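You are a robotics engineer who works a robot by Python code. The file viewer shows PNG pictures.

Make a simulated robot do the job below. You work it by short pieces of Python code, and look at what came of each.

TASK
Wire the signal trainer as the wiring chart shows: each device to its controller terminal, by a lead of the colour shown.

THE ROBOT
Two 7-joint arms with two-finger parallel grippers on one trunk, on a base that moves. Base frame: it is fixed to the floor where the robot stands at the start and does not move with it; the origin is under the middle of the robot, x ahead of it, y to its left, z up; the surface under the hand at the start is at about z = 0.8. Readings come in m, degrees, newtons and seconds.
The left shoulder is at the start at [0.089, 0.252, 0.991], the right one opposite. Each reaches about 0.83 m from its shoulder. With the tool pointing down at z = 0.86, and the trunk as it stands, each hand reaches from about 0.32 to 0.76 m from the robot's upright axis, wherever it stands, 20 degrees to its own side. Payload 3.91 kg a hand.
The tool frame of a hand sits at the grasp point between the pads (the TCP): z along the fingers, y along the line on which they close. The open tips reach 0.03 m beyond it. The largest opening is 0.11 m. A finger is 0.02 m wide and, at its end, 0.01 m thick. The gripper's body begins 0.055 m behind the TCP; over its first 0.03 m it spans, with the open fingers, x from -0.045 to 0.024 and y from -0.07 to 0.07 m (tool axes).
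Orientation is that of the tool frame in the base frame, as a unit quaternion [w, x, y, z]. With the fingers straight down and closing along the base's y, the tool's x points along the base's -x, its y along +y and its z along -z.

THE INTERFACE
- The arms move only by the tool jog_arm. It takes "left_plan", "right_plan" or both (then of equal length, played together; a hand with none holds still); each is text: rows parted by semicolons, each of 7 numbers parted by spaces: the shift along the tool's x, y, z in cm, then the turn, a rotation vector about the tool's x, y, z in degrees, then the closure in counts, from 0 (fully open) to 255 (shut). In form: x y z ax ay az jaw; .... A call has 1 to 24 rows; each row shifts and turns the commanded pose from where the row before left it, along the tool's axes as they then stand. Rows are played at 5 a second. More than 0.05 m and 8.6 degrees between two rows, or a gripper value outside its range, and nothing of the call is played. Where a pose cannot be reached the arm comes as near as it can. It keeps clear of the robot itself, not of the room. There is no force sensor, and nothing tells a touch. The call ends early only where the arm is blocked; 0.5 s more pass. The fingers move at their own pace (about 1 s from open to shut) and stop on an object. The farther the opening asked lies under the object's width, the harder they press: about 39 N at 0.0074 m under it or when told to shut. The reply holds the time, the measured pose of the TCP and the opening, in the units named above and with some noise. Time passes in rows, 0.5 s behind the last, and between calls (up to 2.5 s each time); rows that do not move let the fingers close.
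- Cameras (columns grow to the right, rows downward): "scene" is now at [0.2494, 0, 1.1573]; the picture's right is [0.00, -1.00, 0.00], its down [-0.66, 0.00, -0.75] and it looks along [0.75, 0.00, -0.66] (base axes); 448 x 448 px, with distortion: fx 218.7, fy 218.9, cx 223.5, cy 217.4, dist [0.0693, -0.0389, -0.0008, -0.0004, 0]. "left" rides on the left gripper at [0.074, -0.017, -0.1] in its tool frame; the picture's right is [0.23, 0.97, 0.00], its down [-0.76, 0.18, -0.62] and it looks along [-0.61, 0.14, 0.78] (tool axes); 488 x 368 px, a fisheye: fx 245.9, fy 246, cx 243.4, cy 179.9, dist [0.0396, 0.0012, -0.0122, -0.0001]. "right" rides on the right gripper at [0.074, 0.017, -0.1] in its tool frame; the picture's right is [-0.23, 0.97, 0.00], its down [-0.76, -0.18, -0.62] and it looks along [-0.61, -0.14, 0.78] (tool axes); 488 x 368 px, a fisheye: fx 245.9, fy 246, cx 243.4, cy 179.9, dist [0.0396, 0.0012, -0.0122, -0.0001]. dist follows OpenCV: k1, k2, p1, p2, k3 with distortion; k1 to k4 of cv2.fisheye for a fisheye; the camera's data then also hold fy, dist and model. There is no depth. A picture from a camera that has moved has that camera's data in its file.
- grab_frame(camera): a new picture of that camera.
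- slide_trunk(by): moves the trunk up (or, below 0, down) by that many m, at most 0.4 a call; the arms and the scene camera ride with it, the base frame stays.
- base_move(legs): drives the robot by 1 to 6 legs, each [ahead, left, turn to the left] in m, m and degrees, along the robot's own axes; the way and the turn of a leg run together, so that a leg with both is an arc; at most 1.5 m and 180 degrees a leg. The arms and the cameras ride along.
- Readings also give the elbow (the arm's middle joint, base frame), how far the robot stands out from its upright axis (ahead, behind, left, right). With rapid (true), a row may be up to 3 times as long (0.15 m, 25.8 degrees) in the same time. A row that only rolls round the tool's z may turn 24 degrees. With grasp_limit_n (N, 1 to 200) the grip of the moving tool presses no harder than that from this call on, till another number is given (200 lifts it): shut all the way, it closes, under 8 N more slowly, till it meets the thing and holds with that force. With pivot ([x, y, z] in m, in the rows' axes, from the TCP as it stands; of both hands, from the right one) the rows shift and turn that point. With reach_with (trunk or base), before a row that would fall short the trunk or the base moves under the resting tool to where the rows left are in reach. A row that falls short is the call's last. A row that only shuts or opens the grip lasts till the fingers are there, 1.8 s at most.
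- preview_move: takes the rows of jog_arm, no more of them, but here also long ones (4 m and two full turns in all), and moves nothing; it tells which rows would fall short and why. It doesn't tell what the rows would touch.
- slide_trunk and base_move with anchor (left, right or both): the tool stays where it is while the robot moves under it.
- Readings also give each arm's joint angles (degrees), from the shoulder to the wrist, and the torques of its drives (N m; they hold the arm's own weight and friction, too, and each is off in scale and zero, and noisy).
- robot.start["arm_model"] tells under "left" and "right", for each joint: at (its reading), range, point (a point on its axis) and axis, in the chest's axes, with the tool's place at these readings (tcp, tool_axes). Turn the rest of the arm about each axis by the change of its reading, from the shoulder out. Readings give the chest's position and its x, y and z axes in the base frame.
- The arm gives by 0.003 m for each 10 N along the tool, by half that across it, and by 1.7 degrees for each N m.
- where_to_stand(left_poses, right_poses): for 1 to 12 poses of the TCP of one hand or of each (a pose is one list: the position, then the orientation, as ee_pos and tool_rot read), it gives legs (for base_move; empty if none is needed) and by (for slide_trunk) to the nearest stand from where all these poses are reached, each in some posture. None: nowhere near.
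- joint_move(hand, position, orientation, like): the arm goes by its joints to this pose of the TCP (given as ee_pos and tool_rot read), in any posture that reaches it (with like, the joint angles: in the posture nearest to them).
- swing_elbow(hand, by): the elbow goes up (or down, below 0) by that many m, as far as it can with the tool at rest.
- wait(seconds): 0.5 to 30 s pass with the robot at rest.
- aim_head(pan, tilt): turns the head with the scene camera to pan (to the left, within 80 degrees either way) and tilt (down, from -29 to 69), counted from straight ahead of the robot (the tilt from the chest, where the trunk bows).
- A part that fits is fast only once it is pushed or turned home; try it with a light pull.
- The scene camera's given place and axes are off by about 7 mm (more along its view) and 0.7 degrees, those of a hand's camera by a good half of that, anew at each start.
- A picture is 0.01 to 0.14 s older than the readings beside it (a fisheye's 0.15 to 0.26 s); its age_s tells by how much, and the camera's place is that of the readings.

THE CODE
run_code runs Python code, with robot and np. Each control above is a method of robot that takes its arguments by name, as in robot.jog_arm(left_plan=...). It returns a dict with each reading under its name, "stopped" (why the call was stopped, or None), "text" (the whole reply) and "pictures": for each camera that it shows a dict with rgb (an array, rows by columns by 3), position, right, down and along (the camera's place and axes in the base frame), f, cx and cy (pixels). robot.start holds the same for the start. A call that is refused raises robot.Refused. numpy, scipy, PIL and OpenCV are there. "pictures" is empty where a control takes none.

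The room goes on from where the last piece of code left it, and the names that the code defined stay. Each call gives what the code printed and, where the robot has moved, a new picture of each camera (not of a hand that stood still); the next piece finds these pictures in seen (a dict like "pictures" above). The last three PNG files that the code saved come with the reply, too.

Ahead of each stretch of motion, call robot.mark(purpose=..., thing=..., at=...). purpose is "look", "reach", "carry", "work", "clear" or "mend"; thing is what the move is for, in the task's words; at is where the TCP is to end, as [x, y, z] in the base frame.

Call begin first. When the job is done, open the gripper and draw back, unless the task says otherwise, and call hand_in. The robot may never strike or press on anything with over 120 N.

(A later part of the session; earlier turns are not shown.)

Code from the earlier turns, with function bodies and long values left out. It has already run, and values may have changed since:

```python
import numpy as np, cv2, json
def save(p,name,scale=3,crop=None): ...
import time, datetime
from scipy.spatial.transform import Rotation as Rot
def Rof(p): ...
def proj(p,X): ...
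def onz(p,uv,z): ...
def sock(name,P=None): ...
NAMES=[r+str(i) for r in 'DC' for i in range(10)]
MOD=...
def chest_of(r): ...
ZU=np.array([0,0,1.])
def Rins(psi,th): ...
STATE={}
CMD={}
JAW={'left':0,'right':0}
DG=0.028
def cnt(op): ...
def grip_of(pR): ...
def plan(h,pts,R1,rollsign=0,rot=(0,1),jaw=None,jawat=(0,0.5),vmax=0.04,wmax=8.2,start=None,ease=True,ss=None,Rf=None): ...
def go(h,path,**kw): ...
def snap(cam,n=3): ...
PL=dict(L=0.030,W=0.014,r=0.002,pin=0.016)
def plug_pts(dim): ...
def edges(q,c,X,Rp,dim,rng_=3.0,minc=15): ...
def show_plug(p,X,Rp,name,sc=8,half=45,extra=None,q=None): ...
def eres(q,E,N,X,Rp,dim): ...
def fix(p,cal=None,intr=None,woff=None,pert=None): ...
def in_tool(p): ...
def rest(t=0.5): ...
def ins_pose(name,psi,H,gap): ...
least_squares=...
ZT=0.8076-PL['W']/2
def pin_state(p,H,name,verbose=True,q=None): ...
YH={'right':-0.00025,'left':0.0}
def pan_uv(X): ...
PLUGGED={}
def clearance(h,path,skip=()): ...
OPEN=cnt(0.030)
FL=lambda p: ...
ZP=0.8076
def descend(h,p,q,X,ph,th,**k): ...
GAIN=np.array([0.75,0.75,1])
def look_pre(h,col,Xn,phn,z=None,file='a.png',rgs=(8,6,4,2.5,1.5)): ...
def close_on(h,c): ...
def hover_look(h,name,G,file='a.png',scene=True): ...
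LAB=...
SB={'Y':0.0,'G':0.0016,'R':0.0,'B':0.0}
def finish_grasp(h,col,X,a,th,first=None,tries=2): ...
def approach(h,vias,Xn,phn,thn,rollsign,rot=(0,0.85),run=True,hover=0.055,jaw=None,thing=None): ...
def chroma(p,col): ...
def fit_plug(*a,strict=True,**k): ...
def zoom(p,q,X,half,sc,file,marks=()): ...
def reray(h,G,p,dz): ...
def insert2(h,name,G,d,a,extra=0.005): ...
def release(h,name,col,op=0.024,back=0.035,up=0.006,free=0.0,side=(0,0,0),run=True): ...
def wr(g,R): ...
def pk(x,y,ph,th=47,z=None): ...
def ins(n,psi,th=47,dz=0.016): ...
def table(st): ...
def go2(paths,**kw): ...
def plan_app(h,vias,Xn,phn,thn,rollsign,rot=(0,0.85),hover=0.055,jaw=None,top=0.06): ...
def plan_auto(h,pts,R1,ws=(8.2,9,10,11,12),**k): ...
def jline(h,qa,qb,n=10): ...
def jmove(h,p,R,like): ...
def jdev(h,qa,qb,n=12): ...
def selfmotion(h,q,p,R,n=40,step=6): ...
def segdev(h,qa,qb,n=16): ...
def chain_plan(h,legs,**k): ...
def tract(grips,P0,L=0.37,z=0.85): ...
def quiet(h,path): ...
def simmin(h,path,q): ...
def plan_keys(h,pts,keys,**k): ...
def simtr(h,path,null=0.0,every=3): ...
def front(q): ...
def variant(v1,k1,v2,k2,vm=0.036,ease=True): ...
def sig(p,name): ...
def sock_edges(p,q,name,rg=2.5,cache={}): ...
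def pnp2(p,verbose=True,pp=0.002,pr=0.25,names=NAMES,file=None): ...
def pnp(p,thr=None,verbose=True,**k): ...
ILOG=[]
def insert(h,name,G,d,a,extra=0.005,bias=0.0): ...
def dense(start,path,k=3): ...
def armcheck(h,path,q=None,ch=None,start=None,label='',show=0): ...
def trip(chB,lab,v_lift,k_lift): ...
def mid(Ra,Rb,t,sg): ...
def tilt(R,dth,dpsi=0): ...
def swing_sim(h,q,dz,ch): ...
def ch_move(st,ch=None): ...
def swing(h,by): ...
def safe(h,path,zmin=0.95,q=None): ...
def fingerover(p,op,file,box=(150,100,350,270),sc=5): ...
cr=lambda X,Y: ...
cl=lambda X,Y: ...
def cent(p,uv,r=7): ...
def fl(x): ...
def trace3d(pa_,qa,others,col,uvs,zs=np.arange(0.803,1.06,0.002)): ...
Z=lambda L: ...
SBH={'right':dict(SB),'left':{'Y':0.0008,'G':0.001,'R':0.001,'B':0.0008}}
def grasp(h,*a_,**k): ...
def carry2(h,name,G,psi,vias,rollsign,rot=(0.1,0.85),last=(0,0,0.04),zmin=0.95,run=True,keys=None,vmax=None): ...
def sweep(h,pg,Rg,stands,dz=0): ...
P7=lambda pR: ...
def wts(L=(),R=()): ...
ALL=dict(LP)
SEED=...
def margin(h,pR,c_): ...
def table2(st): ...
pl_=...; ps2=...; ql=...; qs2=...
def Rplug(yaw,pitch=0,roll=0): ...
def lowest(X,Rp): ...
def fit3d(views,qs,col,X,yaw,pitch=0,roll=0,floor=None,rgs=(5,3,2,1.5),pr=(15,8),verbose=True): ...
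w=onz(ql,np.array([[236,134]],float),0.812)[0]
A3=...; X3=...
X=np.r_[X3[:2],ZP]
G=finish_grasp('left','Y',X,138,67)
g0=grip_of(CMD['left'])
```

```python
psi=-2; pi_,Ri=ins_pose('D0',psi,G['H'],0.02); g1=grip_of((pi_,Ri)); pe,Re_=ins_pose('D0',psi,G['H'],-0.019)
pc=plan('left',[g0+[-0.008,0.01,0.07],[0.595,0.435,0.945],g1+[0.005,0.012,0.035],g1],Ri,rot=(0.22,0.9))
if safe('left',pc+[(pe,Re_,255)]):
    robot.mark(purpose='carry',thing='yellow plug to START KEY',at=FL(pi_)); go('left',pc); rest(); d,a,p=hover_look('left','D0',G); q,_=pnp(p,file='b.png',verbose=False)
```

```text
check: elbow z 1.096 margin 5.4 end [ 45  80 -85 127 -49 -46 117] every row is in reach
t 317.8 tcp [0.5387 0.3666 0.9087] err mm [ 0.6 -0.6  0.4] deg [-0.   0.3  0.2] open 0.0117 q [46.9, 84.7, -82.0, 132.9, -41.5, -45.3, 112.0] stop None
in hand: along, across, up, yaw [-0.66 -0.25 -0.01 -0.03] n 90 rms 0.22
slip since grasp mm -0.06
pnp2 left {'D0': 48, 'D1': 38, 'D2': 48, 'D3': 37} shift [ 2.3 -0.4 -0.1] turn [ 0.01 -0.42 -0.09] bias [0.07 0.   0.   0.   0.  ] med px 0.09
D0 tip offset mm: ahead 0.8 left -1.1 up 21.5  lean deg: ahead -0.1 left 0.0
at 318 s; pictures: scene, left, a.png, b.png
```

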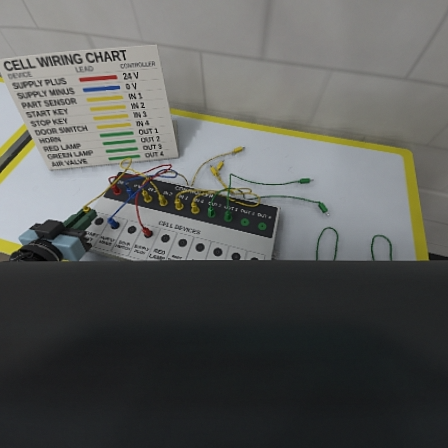

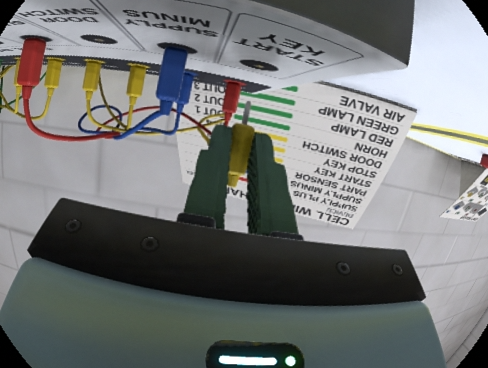

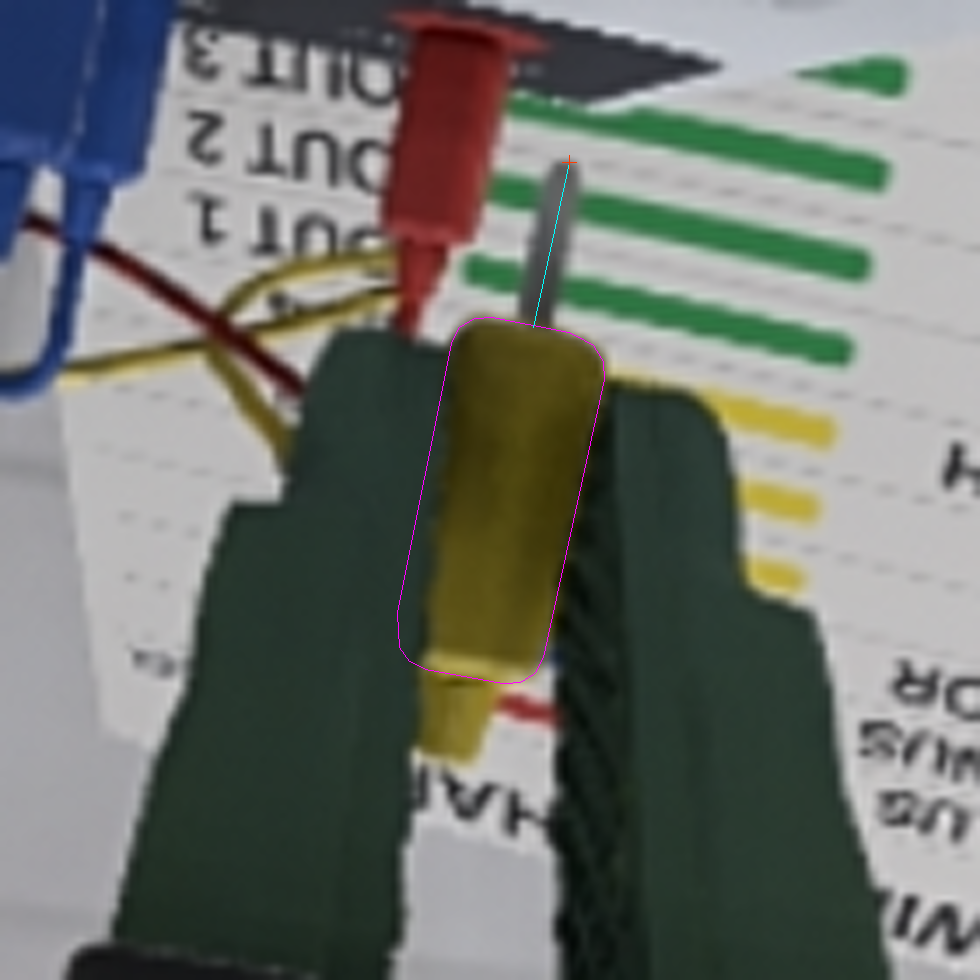

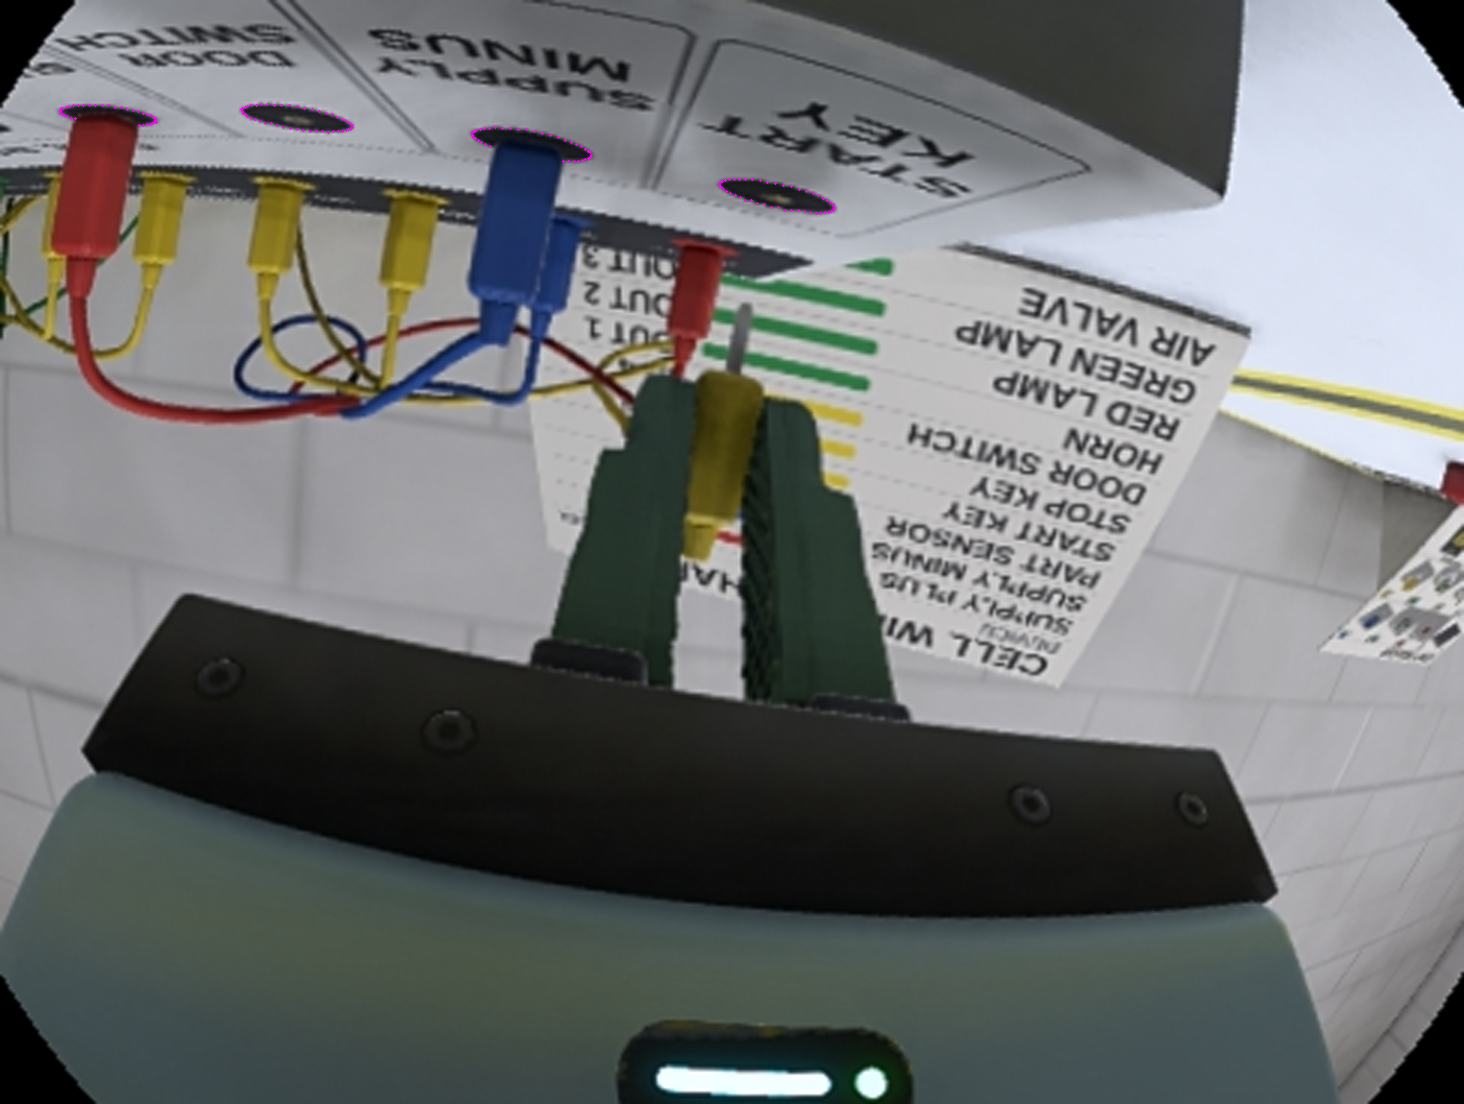

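```python
LM={}
def plug_side_edges(p,q,n,X,Rp,rg):
    E,N=edges(q,chroma(p,PLUGGED[n]),X,Rp,PL,rg,minc=14)
    if len(E)==0: return E,N
    u0,u1=proj(q,np.array([X-Rp[:,0]*0.015,X+Rp[:,0]*0.015])); t=(E-u0)@(u1-u0)/np.sum((u1-u0)**2)
    k=(t<(0.95 if n[0]=='D' else 0.72))&(E[:,0]>4)&(E[:,0]<483)&(E[:,1]>4); return E[k],N[k]
def register(p,q,verbose=True):
    LM.clear(); LM['pert']=np.r_[q['position']-fix(p)['position'],Rot.from_matrix(Rof(q)@Rof(fix(p)).T).as_rotvec()]*1e3; LM['cam']=p['cam']; LM['plugs']={}
    for n in PLUGGED:
        X0=sock(n)+ZU*0.0152; u=proj(q,X0)[0]; dv=X0-q['position']
        if not(12<u[0]<475 and 12<u[1]<215) or dv@q['along']<0.03 or np.linalg.norm(dv)>0.3: continue
        lt=np.cross(ZU,dv); lt/=np.linalg.norm(lt); ax=np.cross(lt,ZU); pose=lambda w:(X0+lt*w[0]/1e3+ZU*w[1]/1e3,Rot.from_rotvec(ax*np.radians(w[3])).as_matrix()@Rplug(w[2],90)); best=None
        for y0 in(0,30,60):
            v=np.array([0,0,y0,0.])
            for rg in(2.5,1.5):
                E,N=plug_side_edges(p,q,n,*pose(v),rg)
                if len(E)<25: break
                s=least_squares(lambda w:np.r_[eres(q,E,N,*pose(w),PL)/0.4,w[0]/0.4,w[1]/0.6,w[3]/1.0],v,loss='cauchy'); v=s.x
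            else:
                sc=np.sum(np.abs(s.fun[:-3])<1)
                if best is None or sc>best[0]: best=(sc,v,len(E))
        if best and best[0]>=35: LM['plugs'][n]=pose(best[1]); verbose and print(' ',n,best[0],'/',best[2],best[1].round(1),end=';')
    verbose and print()
def pnp3(p,verbose=True,file=None):
    e0=LM['pert']; e=e0.copy()
    for rg in(4,2.5,1.5):
        q=fix(p,pert=e/1e3); PE_={n:plug_side_edges(p,q,n,*v,rg) for n,v in LM['plugs'].items()}; PE_={n:v for n,v in PE_.items() if len(v[0])>=20}
        SE=[v for v in (sock_edges(p,q,n,min(rg,2.5)) for n in NAMES) if v is not None and len(v)>=25]; A=np.vstack(SE) if SE else np.zeros((0,8))
        def f(x):
            qq=fix(p,pert=x/1e3); r=[eres(qq,*PE_[n],*LM['plugs'][n],PL)/0.4 for n in PE_]
            if len(A): r.append(np.sum((proj(qq,A[:,:3])-A[:,3:5])*A[:,5:7],1)*np.sqrt(A[:,7])/0.4)
            return np.r_[np.concatenate(r),(x[:3]-e0[:3])/1.2,(x[3:]-e0[3:])/np.radians(0.15)/1e3]
        s=least_squares(f,e,loss='cauchy'); e=s.x
    if verbose: print('pnp3',{n:len(v[0]) for n,v in PE_.items()},'sockets',len(SE),'shift',e[:3].round(1),'turn',np.degrees(e[3:]/1e3).round(2),'med px',(np.median(np.abs(s.fun[:-6]))*0.4).round(2))
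    return fix(p,pert=e/1e3),list(PE_)
USE3=[False]
def pnp(p,thr=None,verbose=True,**k):
    if USE3[0] and p['cam']==LM['cam'] and len(LM['plugs'])>=2: return pnp3(p,verbose)
    return pnp2(p,verbose=verbose,**k)
register(p,q); q3,_=pnp3(p); pin_state(p,G['H'],'D0',q=q3);
```

```text
Traceback (most recent call last):
  File "code178", line 16, in register
    E,N=plug_side_edges(p,q,n,*pose(v),rg)
        ~~~~~~~~~~~~~~~^^^^^^^^^^^^^^^^^^^
  File "code178", line 3, in plug_side_edges
    E,N=edges(q,chroma(p,PLUGGED[n]),X,Rp,PL,rg,minc=14)
                ~~~~~~^^^^^^^^^^^^^^
  File "code68", line 4, in chroma
    if col!='G': return _chroma(p,col)
                        ~~~~~~~^^^^^^^
  File "code16", line 15, in chroma
    c={'Y':(R_+G_)/2-B_-np.maximum(G_-R_,0),'G':G_-(R_+B_)/2,'R':R_-(G_+B_)/2,'B':B_-(R_+G_)/2}[col]; return c
      ~~~~~~~~~~~~~~~~~~~~~~~~~~~~~~~~~~~~~~~~~~~~~~~~~~~~~~~~~~~~~~~~~~~~~~~~~~~~~~~~~~~~~~~~~^^^^^
KeyError: 'Y2'
at 318 s; pictures: none, as the robot has not moved
```

```python
print(PLUGGED)
for n in PLUGGED: PLUGGED[n]=PLUGGED[n][0]
register(p,q); q3,_=pnp3(p); pin_state(p,G['H'],'D0',q=q3);
```

```text
{'C2': 'Y2', 'C5': 'Y3', 'C4': 'Y', 'C6': 'G', 'C7': 'G', 'C1': 'B', 'C0': 'R', 'C3': 'Y', 'D3': 'R', 'D1': 'B'}
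  C2 61 / 61 [-0.1  0.2  1.4 -0.3];  C4 52 / 56 [-0.5  0.3 99.9  0.1];  C0 56 / 57 [-0.3  0.3 13.3 -0.4];  C3 44 / 55 [-0.2  0.2 -9.9  0.5];  D3 79 / 93 [ 0.   0.1 89.2 -0.3];  D1 85 / 87 [ -0.1  -0.1 -12.8   0.1];
pnp3 {'C2': 60, 'C4': 56, 'C0': 57, 'C3': 55, 'D3': 94, 'D1': 86} sockets 4 shift [ 2.4 -0.5 -0. ] turn [ 0.01 -0.39 -0.09] med px 0.1
D0 tip offset mm: ahead 0.8 left -1.1 up 21.5  lean deg: ahead -0.1 left 0.0
at 318 s; pictures: none, as the robot has not moved
```

```python
USE3[0]=True
try: ok,d,a,T0,p=insert('left','D0',G,d,a)
finally: USE3[0]=False
print(ok,ILOG[-1])
```

```text
t 319.0 tcp [0.5384 0.3687 0.889 ] err mm [ 0.9  0.7 -0.3] deg [ 0.1 -0.1 -0. ] open 0.0117 q [45.0, 82.3, -82.7, 129.5, -46.0, -45.9, 114.8] stop None
pnp3 {'C2': 59, 'C4': 55, 'C0': 39, 'C3': 58, 'D3': 104, 'D1': 77} sockets 0 shift [ 1.6 -2.1 -0.7] turn [-0.03 -0.2  -0.22] med px 0.13
D0 tip offset mm: ahead 0.1 left -0.1 up 1.2  lean deg: ahead 0.3 left 0.1
t 320.4 tcp [0.5365 0.369  0.8833] err mm [-0.9  0.9  1.7] deg [ 0.1 -0.4  0.2] open 0.0116 q [44.3, 81.6, -82.9, 128.6, -47.5, -46.4, 115.8] stop None
pnp3 {'C2': 59, 'C4': 55, 'C0': 20, 'C3': 55, 'D3': 86, 'D1': 74} sockets 0 shift [ 1.1 -0.7 -1. ] turn [-0.02 -0.26 -0.13] med px 0.09
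D0 tip offset mm: ahead -0.8 left -0.0 up -5.9  lean deg: ahead 0.3 left 0.1
force [-2.4  0.9  1.7]
t 321.9 tcp [0.5365 0.3692 0.8739] err mm [-0.9  1.1  5.2] deg [ 0.2 -0.7  0.2] open 0.0115 q [48.1, 80.1, -88.4, 126.5, -49.7, -47.3, 117.9] stop None
force [-5.2  1.3 12.8]
pnp3 {'C2': 37, 'C4': 36, 'C3': 36, 'D3': 86, 'D1': 54} sockets 0 shift [ 2.3 -1.1 -1.3] turn [ 0.04 -0.37 -0.19] med px 0.14
D0 tip offset mm: ahead -0.2 left -0.1 up -13.7  lean deg: ahead 1.2 left 0.3
True ('left', 'D0', 'Y', np.float64(-0.17), np.float64(-0.09), np.float64(-13.71))
at 322 s; pictures: scene, left, a.png
```

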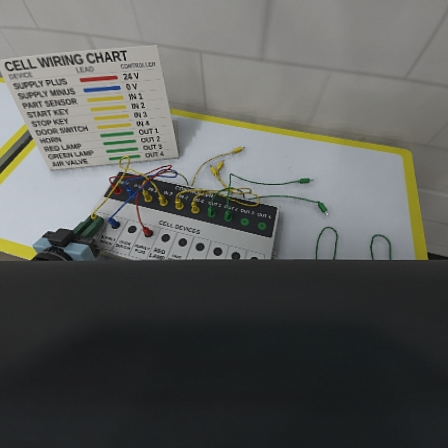

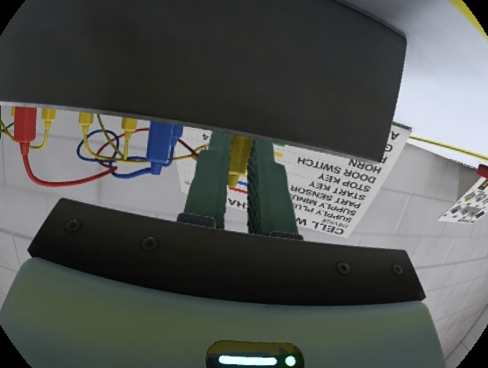

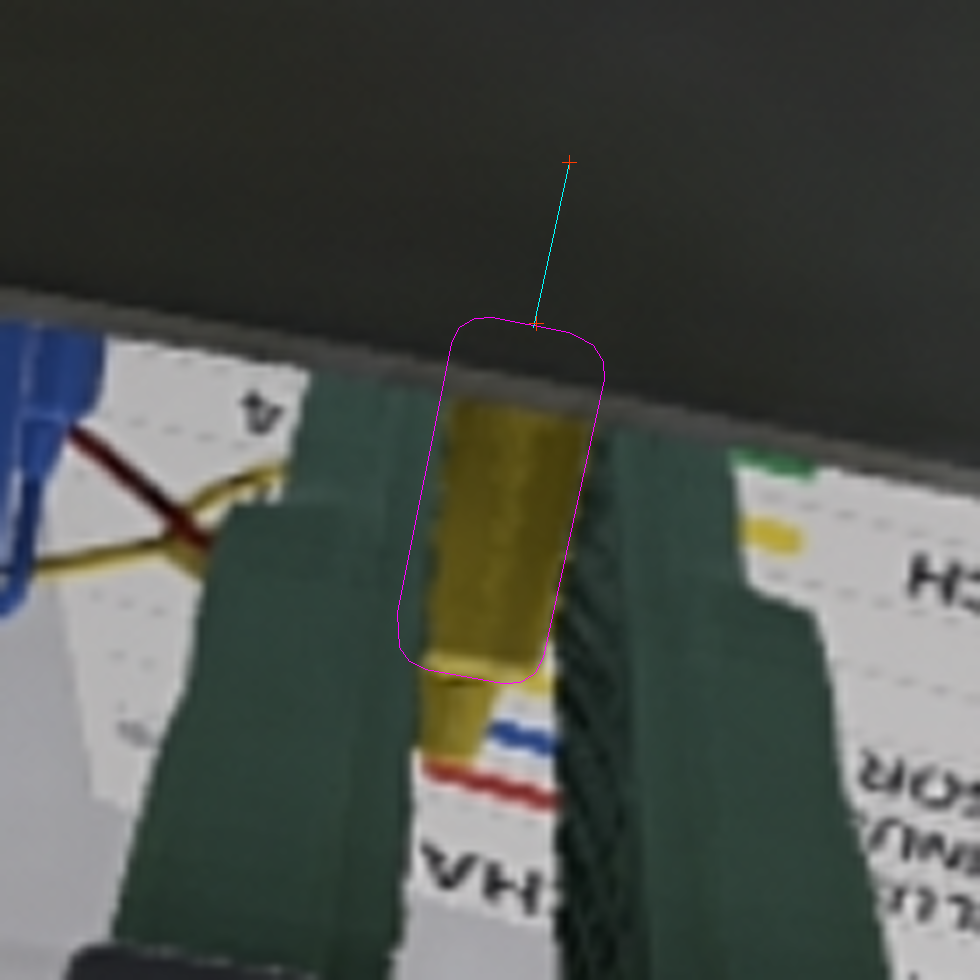

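```python
import inspect
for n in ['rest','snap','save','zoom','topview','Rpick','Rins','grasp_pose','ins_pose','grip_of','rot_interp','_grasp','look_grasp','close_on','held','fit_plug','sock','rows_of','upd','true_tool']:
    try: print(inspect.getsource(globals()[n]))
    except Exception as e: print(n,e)
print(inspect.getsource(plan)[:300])
print(STATE.keys()); print(OPEN,DG,PL,GAIN,SBH,YH,USE3); print(ILOG)
for n in NAMES: print(n,sock(n).round(4),LAB[n],PLUGGED.get(n))
```

```text
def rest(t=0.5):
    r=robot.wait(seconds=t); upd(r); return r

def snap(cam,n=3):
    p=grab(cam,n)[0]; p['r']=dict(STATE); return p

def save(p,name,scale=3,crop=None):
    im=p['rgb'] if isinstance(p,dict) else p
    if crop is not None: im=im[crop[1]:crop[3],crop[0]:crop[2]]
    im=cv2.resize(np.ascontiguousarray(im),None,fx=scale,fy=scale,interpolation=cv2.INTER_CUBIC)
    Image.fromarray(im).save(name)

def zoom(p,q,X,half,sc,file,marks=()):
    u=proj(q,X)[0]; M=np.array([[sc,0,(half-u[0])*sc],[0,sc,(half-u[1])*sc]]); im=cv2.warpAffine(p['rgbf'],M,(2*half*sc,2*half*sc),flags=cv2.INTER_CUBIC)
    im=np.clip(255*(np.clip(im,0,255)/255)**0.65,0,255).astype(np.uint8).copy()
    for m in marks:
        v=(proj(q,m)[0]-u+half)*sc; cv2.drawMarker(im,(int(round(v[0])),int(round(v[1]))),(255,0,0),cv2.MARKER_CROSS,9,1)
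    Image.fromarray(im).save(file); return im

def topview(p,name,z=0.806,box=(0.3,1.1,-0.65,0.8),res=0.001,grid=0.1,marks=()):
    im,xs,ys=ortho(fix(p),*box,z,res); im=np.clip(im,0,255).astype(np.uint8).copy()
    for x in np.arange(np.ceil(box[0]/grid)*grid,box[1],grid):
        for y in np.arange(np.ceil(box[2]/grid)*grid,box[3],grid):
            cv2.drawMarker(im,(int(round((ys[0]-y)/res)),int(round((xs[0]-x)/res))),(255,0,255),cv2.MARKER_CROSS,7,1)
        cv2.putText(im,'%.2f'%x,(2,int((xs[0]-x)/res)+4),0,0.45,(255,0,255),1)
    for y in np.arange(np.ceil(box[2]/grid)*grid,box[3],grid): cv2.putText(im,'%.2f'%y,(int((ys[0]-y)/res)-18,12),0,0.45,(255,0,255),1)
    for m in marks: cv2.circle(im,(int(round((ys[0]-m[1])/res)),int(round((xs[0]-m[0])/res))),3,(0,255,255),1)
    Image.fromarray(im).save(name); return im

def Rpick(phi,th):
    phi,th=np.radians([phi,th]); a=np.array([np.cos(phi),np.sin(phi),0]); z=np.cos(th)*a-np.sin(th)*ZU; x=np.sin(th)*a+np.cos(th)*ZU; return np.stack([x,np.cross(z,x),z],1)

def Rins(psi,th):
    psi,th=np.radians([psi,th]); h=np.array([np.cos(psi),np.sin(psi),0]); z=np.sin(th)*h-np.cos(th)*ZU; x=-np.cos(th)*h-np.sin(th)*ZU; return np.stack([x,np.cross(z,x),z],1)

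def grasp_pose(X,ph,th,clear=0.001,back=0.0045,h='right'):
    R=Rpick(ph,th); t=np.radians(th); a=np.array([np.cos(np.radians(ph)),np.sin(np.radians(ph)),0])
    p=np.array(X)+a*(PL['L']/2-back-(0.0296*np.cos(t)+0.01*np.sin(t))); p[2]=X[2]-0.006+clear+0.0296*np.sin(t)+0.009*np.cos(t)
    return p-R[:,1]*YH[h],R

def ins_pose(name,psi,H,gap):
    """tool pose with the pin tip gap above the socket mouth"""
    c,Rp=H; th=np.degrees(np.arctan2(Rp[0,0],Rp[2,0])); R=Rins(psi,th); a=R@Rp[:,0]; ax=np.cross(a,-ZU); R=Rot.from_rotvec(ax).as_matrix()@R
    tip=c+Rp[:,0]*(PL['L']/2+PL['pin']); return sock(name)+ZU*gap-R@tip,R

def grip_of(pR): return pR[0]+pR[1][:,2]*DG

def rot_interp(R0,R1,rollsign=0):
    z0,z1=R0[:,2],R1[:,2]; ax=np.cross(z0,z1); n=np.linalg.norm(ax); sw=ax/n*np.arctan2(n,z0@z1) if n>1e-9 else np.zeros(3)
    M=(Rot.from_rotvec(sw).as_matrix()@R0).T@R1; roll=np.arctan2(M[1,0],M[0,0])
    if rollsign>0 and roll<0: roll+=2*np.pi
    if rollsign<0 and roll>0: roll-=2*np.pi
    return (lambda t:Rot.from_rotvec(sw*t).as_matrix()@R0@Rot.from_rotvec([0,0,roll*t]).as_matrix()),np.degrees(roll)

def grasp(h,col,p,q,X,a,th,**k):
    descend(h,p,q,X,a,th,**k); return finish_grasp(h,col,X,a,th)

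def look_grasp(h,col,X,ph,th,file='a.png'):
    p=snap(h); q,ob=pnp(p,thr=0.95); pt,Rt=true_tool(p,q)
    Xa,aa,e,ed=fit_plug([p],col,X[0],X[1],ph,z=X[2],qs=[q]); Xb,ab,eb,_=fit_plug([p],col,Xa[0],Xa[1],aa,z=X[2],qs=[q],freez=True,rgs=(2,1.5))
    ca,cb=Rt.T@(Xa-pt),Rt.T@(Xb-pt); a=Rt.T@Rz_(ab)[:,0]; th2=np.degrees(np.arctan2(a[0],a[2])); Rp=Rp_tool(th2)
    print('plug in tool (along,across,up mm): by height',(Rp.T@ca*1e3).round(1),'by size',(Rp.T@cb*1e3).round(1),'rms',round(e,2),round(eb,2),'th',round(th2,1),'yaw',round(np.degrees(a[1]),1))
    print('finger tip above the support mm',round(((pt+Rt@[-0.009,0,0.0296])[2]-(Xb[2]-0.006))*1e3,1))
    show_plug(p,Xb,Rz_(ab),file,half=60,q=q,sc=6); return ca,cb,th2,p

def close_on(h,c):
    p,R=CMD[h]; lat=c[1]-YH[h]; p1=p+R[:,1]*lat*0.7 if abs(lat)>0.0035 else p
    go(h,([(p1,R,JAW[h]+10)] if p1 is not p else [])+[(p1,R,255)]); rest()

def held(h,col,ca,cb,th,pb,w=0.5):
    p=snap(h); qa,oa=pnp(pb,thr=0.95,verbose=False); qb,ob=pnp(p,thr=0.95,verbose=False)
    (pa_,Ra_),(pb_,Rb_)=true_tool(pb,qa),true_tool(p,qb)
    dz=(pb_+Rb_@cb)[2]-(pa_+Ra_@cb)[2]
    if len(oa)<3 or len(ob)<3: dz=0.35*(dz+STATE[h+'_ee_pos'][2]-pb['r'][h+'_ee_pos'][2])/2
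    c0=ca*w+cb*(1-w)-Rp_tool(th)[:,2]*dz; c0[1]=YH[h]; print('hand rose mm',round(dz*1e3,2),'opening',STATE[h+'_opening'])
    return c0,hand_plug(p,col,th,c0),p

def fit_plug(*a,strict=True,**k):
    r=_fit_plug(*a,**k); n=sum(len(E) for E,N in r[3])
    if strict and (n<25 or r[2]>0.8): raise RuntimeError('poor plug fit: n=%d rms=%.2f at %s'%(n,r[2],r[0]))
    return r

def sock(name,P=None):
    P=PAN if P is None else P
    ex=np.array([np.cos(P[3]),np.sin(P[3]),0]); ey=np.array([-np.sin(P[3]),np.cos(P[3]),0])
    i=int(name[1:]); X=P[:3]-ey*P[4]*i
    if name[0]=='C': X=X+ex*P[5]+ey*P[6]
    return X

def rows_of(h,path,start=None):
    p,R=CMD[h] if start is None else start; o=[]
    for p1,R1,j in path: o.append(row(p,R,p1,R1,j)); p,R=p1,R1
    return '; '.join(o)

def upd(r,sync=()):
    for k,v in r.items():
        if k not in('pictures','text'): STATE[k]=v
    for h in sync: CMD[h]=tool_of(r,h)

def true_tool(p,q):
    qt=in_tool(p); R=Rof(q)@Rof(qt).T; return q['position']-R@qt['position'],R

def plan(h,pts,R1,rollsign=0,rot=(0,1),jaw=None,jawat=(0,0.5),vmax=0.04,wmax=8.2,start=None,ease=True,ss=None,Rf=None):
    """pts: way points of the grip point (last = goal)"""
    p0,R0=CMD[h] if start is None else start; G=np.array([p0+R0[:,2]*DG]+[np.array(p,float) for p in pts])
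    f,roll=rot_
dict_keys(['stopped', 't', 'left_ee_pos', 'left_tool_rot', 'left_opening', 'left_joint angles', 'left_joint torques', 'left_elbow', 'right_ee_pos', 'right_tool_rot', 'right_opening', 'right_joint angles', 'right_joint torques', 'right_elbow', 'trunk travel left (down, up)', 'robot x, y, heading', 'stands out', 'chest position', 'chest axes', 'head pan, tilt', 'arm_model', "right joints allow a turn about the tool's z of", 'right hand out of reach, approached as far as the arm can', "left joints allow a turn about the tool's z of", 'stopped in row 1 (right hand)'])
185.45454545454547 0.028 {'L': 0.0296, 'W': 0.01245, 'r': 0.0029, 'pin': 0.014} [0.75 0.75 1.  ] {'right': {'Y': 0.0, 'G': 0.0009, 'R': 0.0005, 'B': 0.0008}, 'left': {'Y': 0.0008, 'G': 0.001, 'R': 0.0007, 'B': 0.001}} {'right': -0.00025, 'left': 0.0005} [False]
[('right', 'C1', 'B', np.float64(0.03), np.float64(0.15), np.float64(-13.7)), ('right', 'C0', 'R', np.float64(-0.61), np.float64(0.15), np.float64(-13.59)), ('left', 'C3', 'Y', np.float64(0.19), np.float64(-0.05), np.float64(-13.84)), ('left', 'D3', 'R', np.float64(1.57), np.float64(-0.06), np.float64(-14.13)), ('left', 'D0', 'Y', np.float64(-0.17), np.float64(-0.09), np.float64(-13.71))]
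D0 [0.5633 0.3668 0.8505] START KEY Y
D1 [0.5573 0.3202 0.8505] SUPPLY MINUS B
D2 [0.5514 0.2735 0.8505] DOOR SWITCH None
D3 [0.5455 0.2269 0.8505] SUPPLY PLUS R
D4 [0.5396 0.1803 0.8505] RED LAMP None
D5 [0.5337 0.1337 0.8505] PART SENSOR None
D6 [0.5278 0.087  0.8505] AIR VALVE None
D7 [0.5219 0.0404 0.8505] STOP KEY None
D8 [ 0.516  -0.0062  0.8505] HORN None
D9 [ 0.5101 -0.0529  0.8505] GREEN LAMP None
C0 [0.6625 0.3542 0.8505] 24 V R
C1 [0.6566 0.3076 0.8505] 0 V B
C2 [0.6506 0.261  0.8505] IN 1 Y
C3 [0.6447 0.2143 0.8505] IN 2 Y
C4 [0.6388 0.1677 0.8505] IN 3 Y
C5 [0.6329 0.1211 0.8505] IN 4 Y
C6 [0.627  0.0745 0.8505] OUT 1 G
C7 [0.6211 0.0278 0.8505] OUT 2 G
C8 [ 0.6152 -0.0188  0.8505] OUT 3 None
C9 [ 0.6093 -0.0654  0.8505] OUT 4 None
at 322 s; pictures: none, as the robot has not moved
```

```python
pS=snap('scene'); save(pS,'s.png',2.5); pl_=snap('left'); save(pl_,'l.png',2); pr_=snap('right'); save(pr_,'r.png',2)
for k in ['left_ee_pos','right_ee_pos','left_joint angles','right_joint angles','left_elbow','right_elbow','robot x, y, heading','chest position','head pan, tilt','trunk travel left (down, up)']: print(k,STATE[k])
print(grip_of(CMD['left']),CMD['left'][1].round(2)); print(grip_of(CMD['right']),CMD['right'][1].round(2))
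print(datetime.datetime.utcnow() if hasattr(datetime,'datetime') else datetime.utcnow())
```

```text
left_ee_pos [0.5365, 0.3692, 0.8739]
right_ee_pos [0.6217, -0.31, 1.2278]
left_joint angles [48.1, 80.1, -88.4, 126.5, -49.8, -47.3, 118.0]
right_joint angles [113.8, 67.9, -58.7, 118.8, -73.5, 114.8, -137.9]
left_elbow [0.21, 0.5547, 1.1402]
right_elbow [0.47, -0.5441, 1.2474]
robot x, y, heading [0.2074, -0.0253, 8.2]
chest position [0.2244, -0.0233, 1.2218]
head pan, tilt [0.1, 62.1]
trunk travel left (down, up) [-0.469, 0.045]
[0.5632 0.3672 0.8577] [[-0.39  0.03  0.92]
 [ 0.01  1.   -0.03]
 [-0.92 -0.   -0.39]]
[ 0.6274 -0.3068  1.2004] [[-0.92 -0.36  0.13]
 [-0.36  0.93  0.05]
 [-0.14  0.   -0.99]]
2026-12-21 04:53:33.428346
at 322 s; pictures: s.png, l.png, r.png
```

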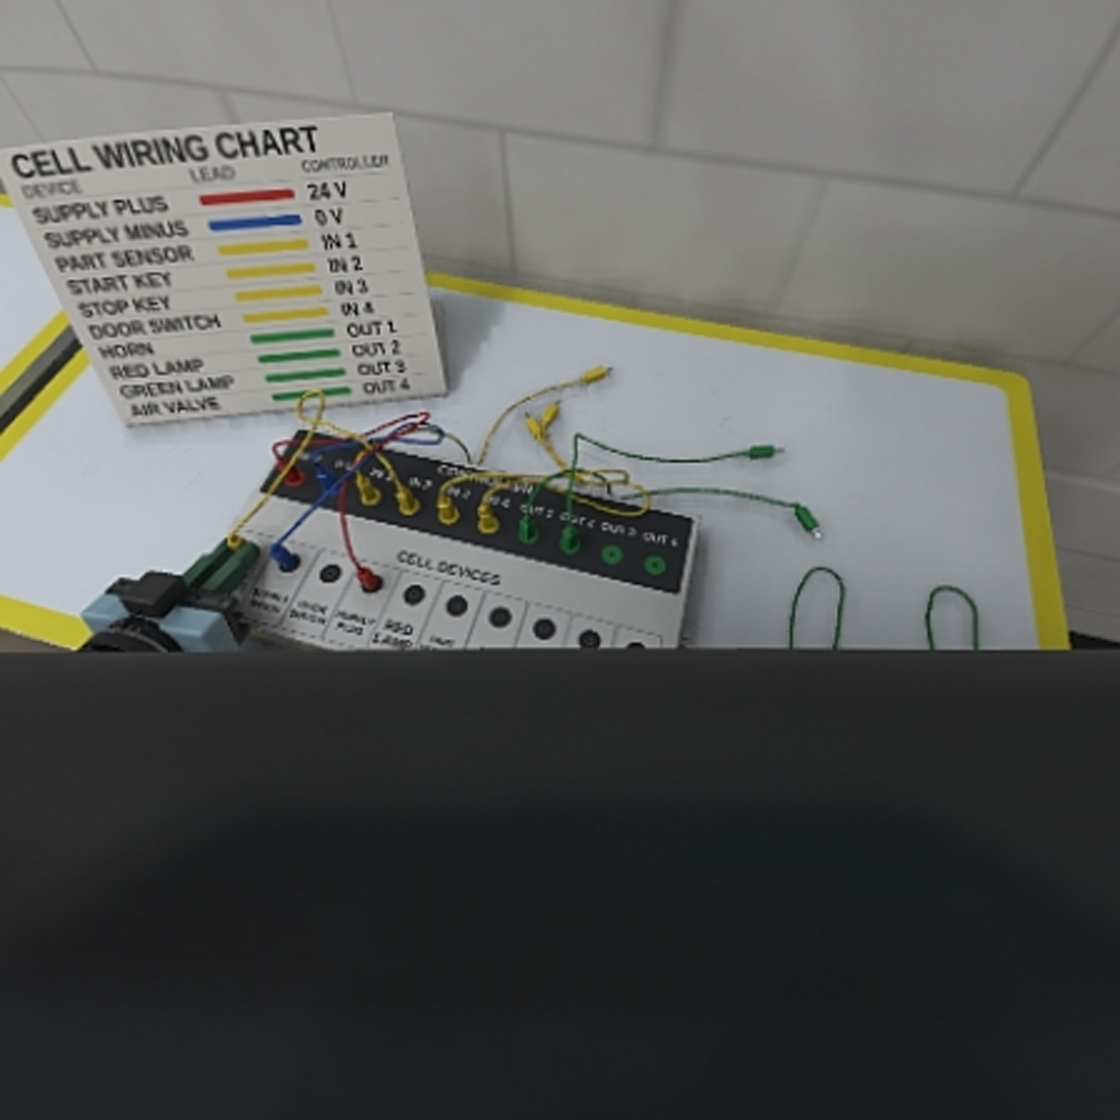

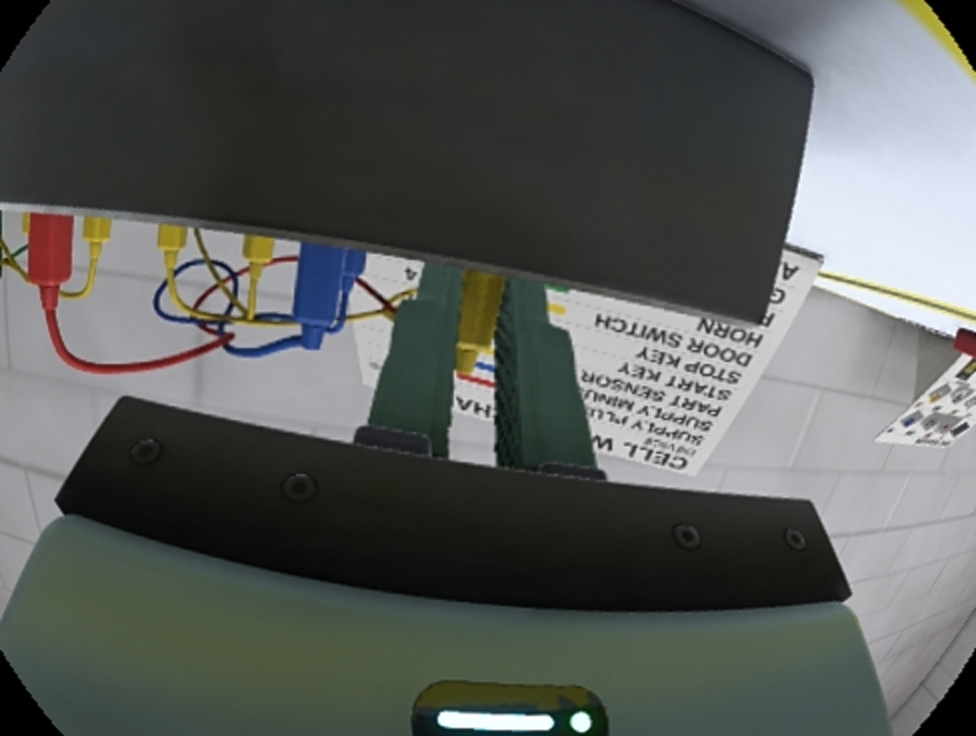

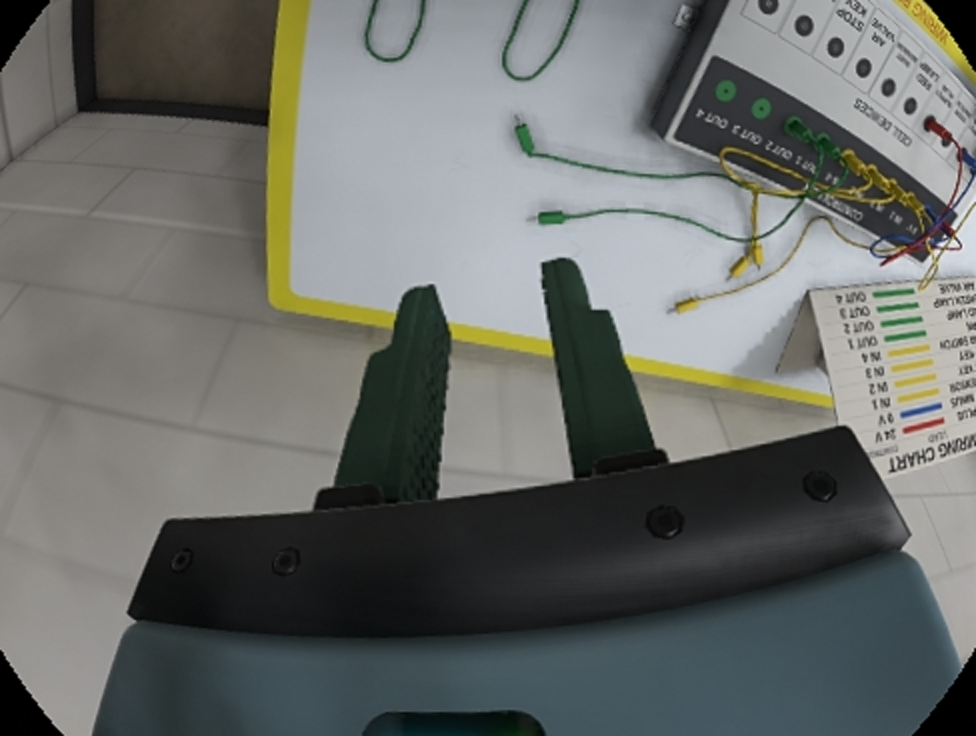

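```python
rows=release('left','D0','Y',op=0.024,back=0.035,up=0.006,run=False)
p,R,j=rows[-1]
ext=[(p-R[:,2]*0.012+ZU*0.02,R,j),(p-R[:,2]*0.018+ZU*0.05,R,j),(p-R[:,2]*0.02+ZU*0.07,R,j)]
clearance('left',rows+ext,skip=('D0',)); armcheck('left',rows+ext); print(safe('left',rows+ext))
```

```text
preview 4 rows: every row is in reach
clear mm: finger-box 2@1, finger-plug 13@1, cam-table 20@0, body-box 20@0
 left rows 7 err 0.012 max q2 99.0 min elbow z 1.14 margins [113  48  57   0 112  67  53] end [ 49  99 -86 144 -45 -46 116]
check: elbow z 1.141 margin 0.0 end [ 49  99 -86 144 -45 -46 116] left hand would fall short: row 7 (row 7: joint 4 at its end (1 is at the shoulder); short by 0.012 m and 0.0 degrees; the last pose is in r
False
at 322 s; pictures: scene
```

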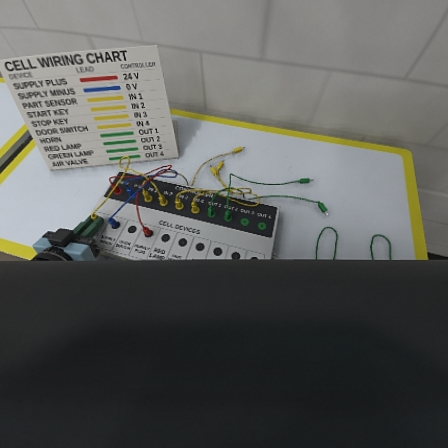

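```python
st0=(rows[-1][0],rows[-1][1]); g0=grip_of(st0); print(g0)
for gt,psi,th in [((0.54,0.41,0.97),-2,35),((0.56,0.42,0.99),-5,25),((0.55,0.40,0.99),-10,30),((0.56,0.44,0.99),5,30)]:
    pa=plan('left',[g0+[0,0.005,0.04],gt],Rins(psi,th),start=st0,rot=(0,1))
    pa=[(a,b,rows[-1][2]) for a,b,c in pa]
    print(gt,psi,th); clearance('left',rows[-1:]+pa,skip=()); armcheck('left',rows+pa)
```

```text
[0.531  0.3683 0.8816]
(0.54, 0.41, 0.97) -2 35
clear mm: finger-plug 21@0, finger-box 22@0, cam-table 40@0
 left rows 9 err 0.0 max q2 98.0 min elbow z 1.14 margins [112  49  57   1 109  67  53] end [ 58  98 -60 138  55 -46  46]
(0.56, 0.42, 0.99) -5 25
clear mm: finger-plug 21@0, finger-box 22@0, cam-table 40@0
 left rows 11 err 0.0 max q2 97.0 min elbow z 1.14 margins [106  50  57   1  90  51  53] end [ 64  89 -52 129  74 -64  30]
(0.55, 0.4, 0.99) -10 30
clear mm: finger-plug 21@0, finger-box 22@0, cam-table 40@0
 left rows 10 err 0.0 max q2 98.0 min elbow z 1.14 margins [112  49  57   2  93  61  53] end [ 58  94 -51 134  71 -54  29]
(0.56, 0.44, 0.99) 5 30
clear mm: finger-plug 21@0, finger-box 22@0, cam-table 40@0
 left rows 10 err 0.0 max q2 97.0 min elbow z 1.14 margins [107  50  57   0  98  56  53] end [ 63  93 -55 131  66 -59  43]
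at 322 s; pictures: none, as the robot has not moved
```

```python
rows=release('left','D0','Y',op=0.024,back=0.022,up=0.008,run=False)
st0=(rows[-1][0],rows[-1][1]); g0=grip_of(st0); print(g0)
for via,gt,psi,th,rot in [((0,0.002,0.025),(0.56,0.42,0.98),-10,22,(0,0.8)),((0,0.002,0.025),(0.56,0.41,0.97),-15,25,(0,0.7)),((0,0.002,0.02),(0.56,0.41,0.96),-20,20,(0,0.8)),((0,0.002,0.02),(0.57,0.42,0.97),-25,25,(0,0.8))]:
    pa=plan('left',[g0+via,gt],Rins(psi,th),start=st0,rot=rot)
    pa=[(a,b,rows[-1][2]) for a,b,c in pa]
    print(gt,psi,th); clearance('left',rows[-1:]+pa,skip=()); armcheck('left',rows+pa,show=2)
```

```text
preview 4 rows: every row is in reach
[0.5429 0.3679 0.8785]
(0.56, 0.42, 0.98) -10 22
clear mm: finger-plug 11@0, finger-box 19@0, cam-table 37@0, body-box 42@0
    1 [0.56 0.37 0.86] [ 49.  80. -88. 126. -48. -46. 117.] [0.21 0.55 1.14]
    3 [0.54 0.37 0.88] [ 48.  84. -89. 131. -50. -48. 118.] [0.19 0.56 1.16]
    5 [0.54 0.37 0.9 ] [ 54.  90. -85. 137. -21. -40.  97.] [0.18 0.56 1.19]
    7 [0.54 0.38 0.93] [ 61.  93. -75. 139.  28. -41.  60.] [0.17 0.56 1.21]
    9 [0.55 0.39 0.95] [ 68.  89. -65. 133.  65. -57.  33.] [0.19 0.56 1.21]
    11 [0.56 0.42 0.98] [ 73.  88. -61. 126.  77. -66.  22.] [0.2  0.56 1.21]
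 left rows 12 err 0.0 max q2 93.0 min elbow z 1.14 margins [97 54 58  5 87 49 54] end [ 73  88 -61 126  77 -66  22]
(0.56, 0.41, 0.97) -15 25
clear mm: finger-plug 11@1, finger-box 19@0, cam-table 37@0, body-box 42@0
    1 [0.56 0.37 0.86] [ 49.  80. -88. 126. -48. -46. 117.] [0.21 0.55 1.14]
    3 [0.54 0.37 0.88] [ 48.  84. -89. 131. -50. -48. 118.] [0.19 0.56 1.16]
    5 [0.54 0.37 0.9 ] [ 54.  89. -85. 136. -23. -39.  97.] [0.18 0.56 1.19]
    7 [0.54 0.37 0.92] [ 60.  92. -76. 138.  26. -38.  59.] [0.18 0.56 1.21]
    9 [0.55 0.38 0.94] [ 67.  89. -67. 133.  63. -52.  29.] [0.19 0.56 1.2 ]
    11 [0.56 0.41 0.97] [ 71.  89. -63. 128.  76. -59.  18.] [0.19 0.56 1.21]
 left rows 12 err 0.0 max q2 92.0 min elbow z 1.14 margins [99 55 58  6 88 56 54] end [ 71  89 -63 128  76 -59  18]
(0.56, 0.41, 0.96) -20 20
clear mm: finger-plug 11@1, finger-box 19@0, cam-table 37@0, body-box 42@0
    1 [0.56 0.37 0.86] [ 49.  80. -88. 126. -48. -46. 117.] [0.21 0.55 1.14]
    3 [0.54 0.37 0.88] [ 48.  84. -89. 131. -50. -48. 118.] [0.19 0.56 1.16]
    5 [0.54 0.37 0.9 ] [ 54.  90. -85. 136. -21. -38.  95.] [0.18 0.56 1.19]
    7 [0.54 0.38 0.92] [ 61.  92. -76. 137.  29. -38.  54.] [0.18 0.56 1.21]
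    9 [0.55 0.39 0.94] [ 68.  88. -67. 131.  66. -54.  23.] [0.2  0.56 1.2 ]
    11 [0.56 0.41 0.96] [ 72.  85. -63. 124.  80. -65.  11.] [0.21 0.56 1.2 ]
 left rows 12 err 0.0 max q2 92.0 min elbow z 1.14 margins [98 55 58  6 84 50 54] end [ 72  85 -63 124  80 -65  11]
(0.57, 0.42, 0.97) -25 25
clear mm: finger-plug 11@0, finger-box 19@0, cam-table 37@0, body-box 42@0
    1 [0.56 0.37 0.86] [ 49.  80. -88. 126. -48. -46. 117.] [0.21 0.55 1.14]
    3 [0.54 0.37 0.88] [ 48.  84. -89. 131. -50. -48. 118.] [0.19 0.56 1.16]
    5 [0.54 0.37 0.9 ] [ 54.  90. -85. 136. -24. -37.  96.] [0.18 0.56 1.2 ]
    7 [0.55 0.38 0.92] [ 59.  94. -74. 137.  29. -33.  51.] [0.17 0.56 1.22]
    9 [0.55 0.39 0.95] [ 63.  91. -63. 130.  71. -48.  14.] [0.18 0.56 1.21]
    11 [0.57 0.42 0.97] [ 67.  88. -58. 122.  84. -59.   0.] [0.2  0.56 1.2 ]
 left rows 12 err 0.0 max q2 94.0 min elbow z 1.14 margins [103  53  58   7  80  56  54] end [ 67  88 -58 122  84 -59   0]
at 322 s; pictures: scene
```

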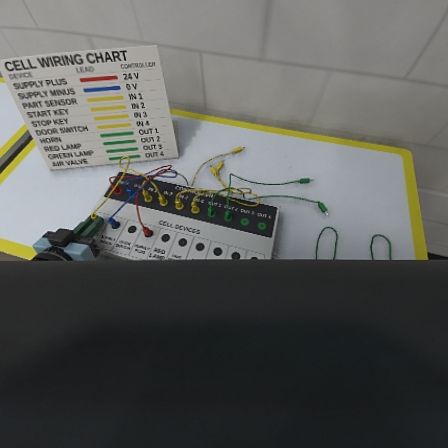

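```python
pa=plan('left',[g0+[-0.003,0.003,0.022],(0.555,0.43,0.965)],Rins(-15,20),start=st0,rot=(0,0.75))
pa=[(a,b,rows[-1][2]) for a,b,c in pa]
full=rows+pa; clearance('left',rows[-1:]+pa); armcheck('left',full)
if safe('left',full):
    robot.mark(purpose='clear',thing='yellow plug in START KEY',at=FL(full[-1][0])); go('left',full); rest()
    pl_=snap('left'); save(pl_,'l.png',2)
print(STATE['left_elbow'])
```

```text
clear mm: finger-plug 11@0, finger-box 19@0, cam-table 37@0, body-box 42@0
 left rows 12 err 0.0 max q2 93.0 min elbow z 1.14 margins [99 54 58  5 84 51 54] end [ 71  88 -62 124  80 -64  14]
check: elbow z 1.141 margin 5.3 end [ 71  88 -62 124  80 -64  14] every row is in reach
t 325.7 tcp [0.5457 0.4322 0.9908] err mm [-0.  -0.3 -0.5] deg [-0.3  0.2  0. ] open 0.0241 q [67.7, 88.3, -58.7, 124.0, 80.0, -64.3, 13.7] stop None
[0.2005, 0.562, 1.208]
at 326 s; pictures: scene, left, l.png
```

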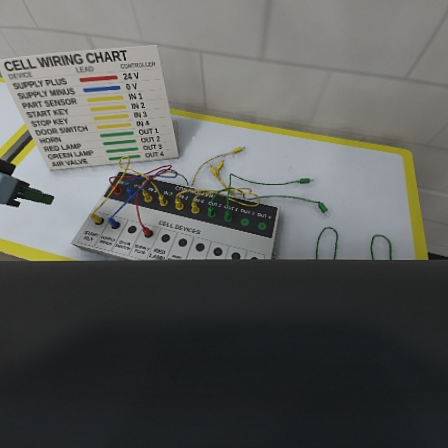

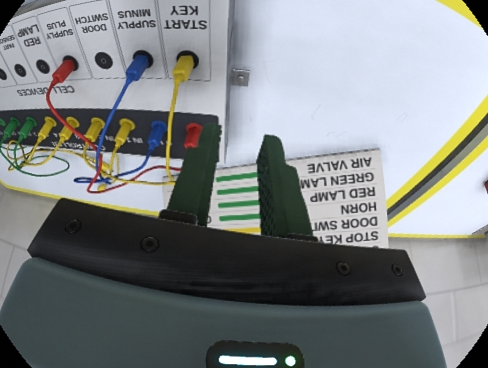

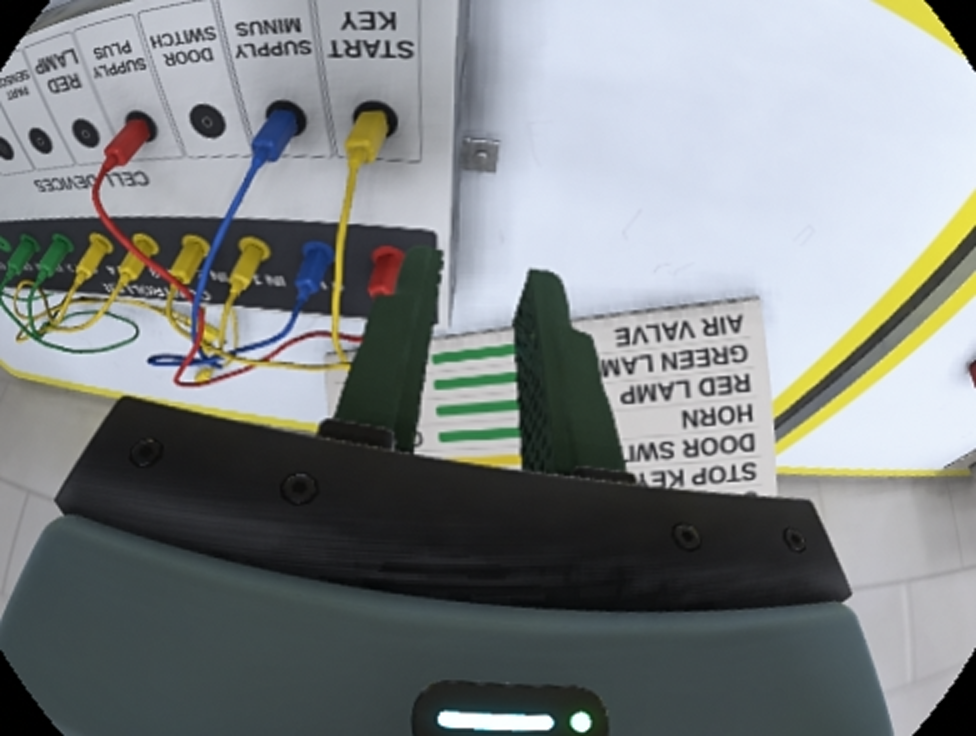

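```python
print(ALL.keys()); print(SEED); print(MOD['right']['rg']); print(MOD['left']['rg'])
for k in ['G1','G2','C8','C9','G3a','G4a','D4','D6','D8','D9']:
    m,q=margin('right',ALL[k],chest_of(STATE)); print(k,grip_of(ALL[k]).round(3),ALL[k][1][:,2].round(2),round(m,1),q.round())
```

```text
dict_keys(['Y1b', 'D0', 'Y3', 'Y4', 'D2', 'D7', 'Y2b', 'D5', 'G1', 'G2', 'C8', 'C9', 'G3a', 'G4a', 'D4', 'D6', 'D8', 'D9', 'D5b', 'D2r', 'D7r'])
{'left': [[110, 30, -70, 100, 120, -90, 60], [100, 40, -70, 120, 40, -70, 80], [120, 20, -90, 70, 100, -100, 0]], 'right': [[110, 30, -70, 100, -120, 80, -100], [110, 40, -70, 100, -60, 90, -120], [110, 40, -70, 90, -100, 60, 60]]}
[[ -66.  170.]
 [ -23.  147.]
 [-147.  147.]
 [   2.  144.]
 [-164.  164.]
 [-115.  115.]
 [-172.  172.]]
[[ -66.  170.]
 [ -23.  147.]
 [-147.  147.]
 [   2.  144.]
 [-164.  164.]
 [-115.  115.]
 [-172.  172.]]
G1 [ 0.443 -0.19   0.808] [-0.66  0.18 -0.73] 29.1 [  68.   55.  -89.  115.  -81.   78. -103.]
G2 [ 0.45  -0.37   0.808] [-0.66 -0.18 -0.73] 21.7 [  73.   69.  -97.  113.  -90.   93. -141.]
C8 [ 0.615 -0.019  0.866] [ 0.72  0.13 -0.68] 8.0 [ 105.    9. -130.  125. -156.   90.  -46.]
C9 [ 0.609 -0.065  0.866] [ 0.72  0.13 -0.68] 0.9 [ 103.   18. -132.  132. -163.   92.  -49.]
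G3a [ 0.72  -0.245  0.808] [-0.44 -0.16 -0.88] 11.7 [  90.   31. -100.   62.  -84.   93. -160.]
G4a [ 0.815 -0.195  0.808] [ 0.1  -0.56 -0.82] 24.8 [  91.   14. -106.   55. -117.   90.  138.]
D4 [0.54  0.18  0.866] [ 0.81  0.14 -0.57] -6.8 [  91.  -23. -121.   94. -152.  101.  -52.]
D6 [0.528 0.087 0.866] [ 0.79  0.   -0.62] 1.2 [ 101.  -22. -127.  109. -136.  104.  -30.]
D8 [ 0.516 -0.006  0.866] [ 0.87  0.   -0.5 ] 0.8 [ 102.  -22. -140.  123. -137.  113.  -12.]
D9 [ 0.51  -0.053  0.866] [ 0.79  0.   -0.62] 6.2 [ 106.  -16. -141.  133. -138.  108.   -8.]
at 326 s; pictures: none, as the robot has not moved
```

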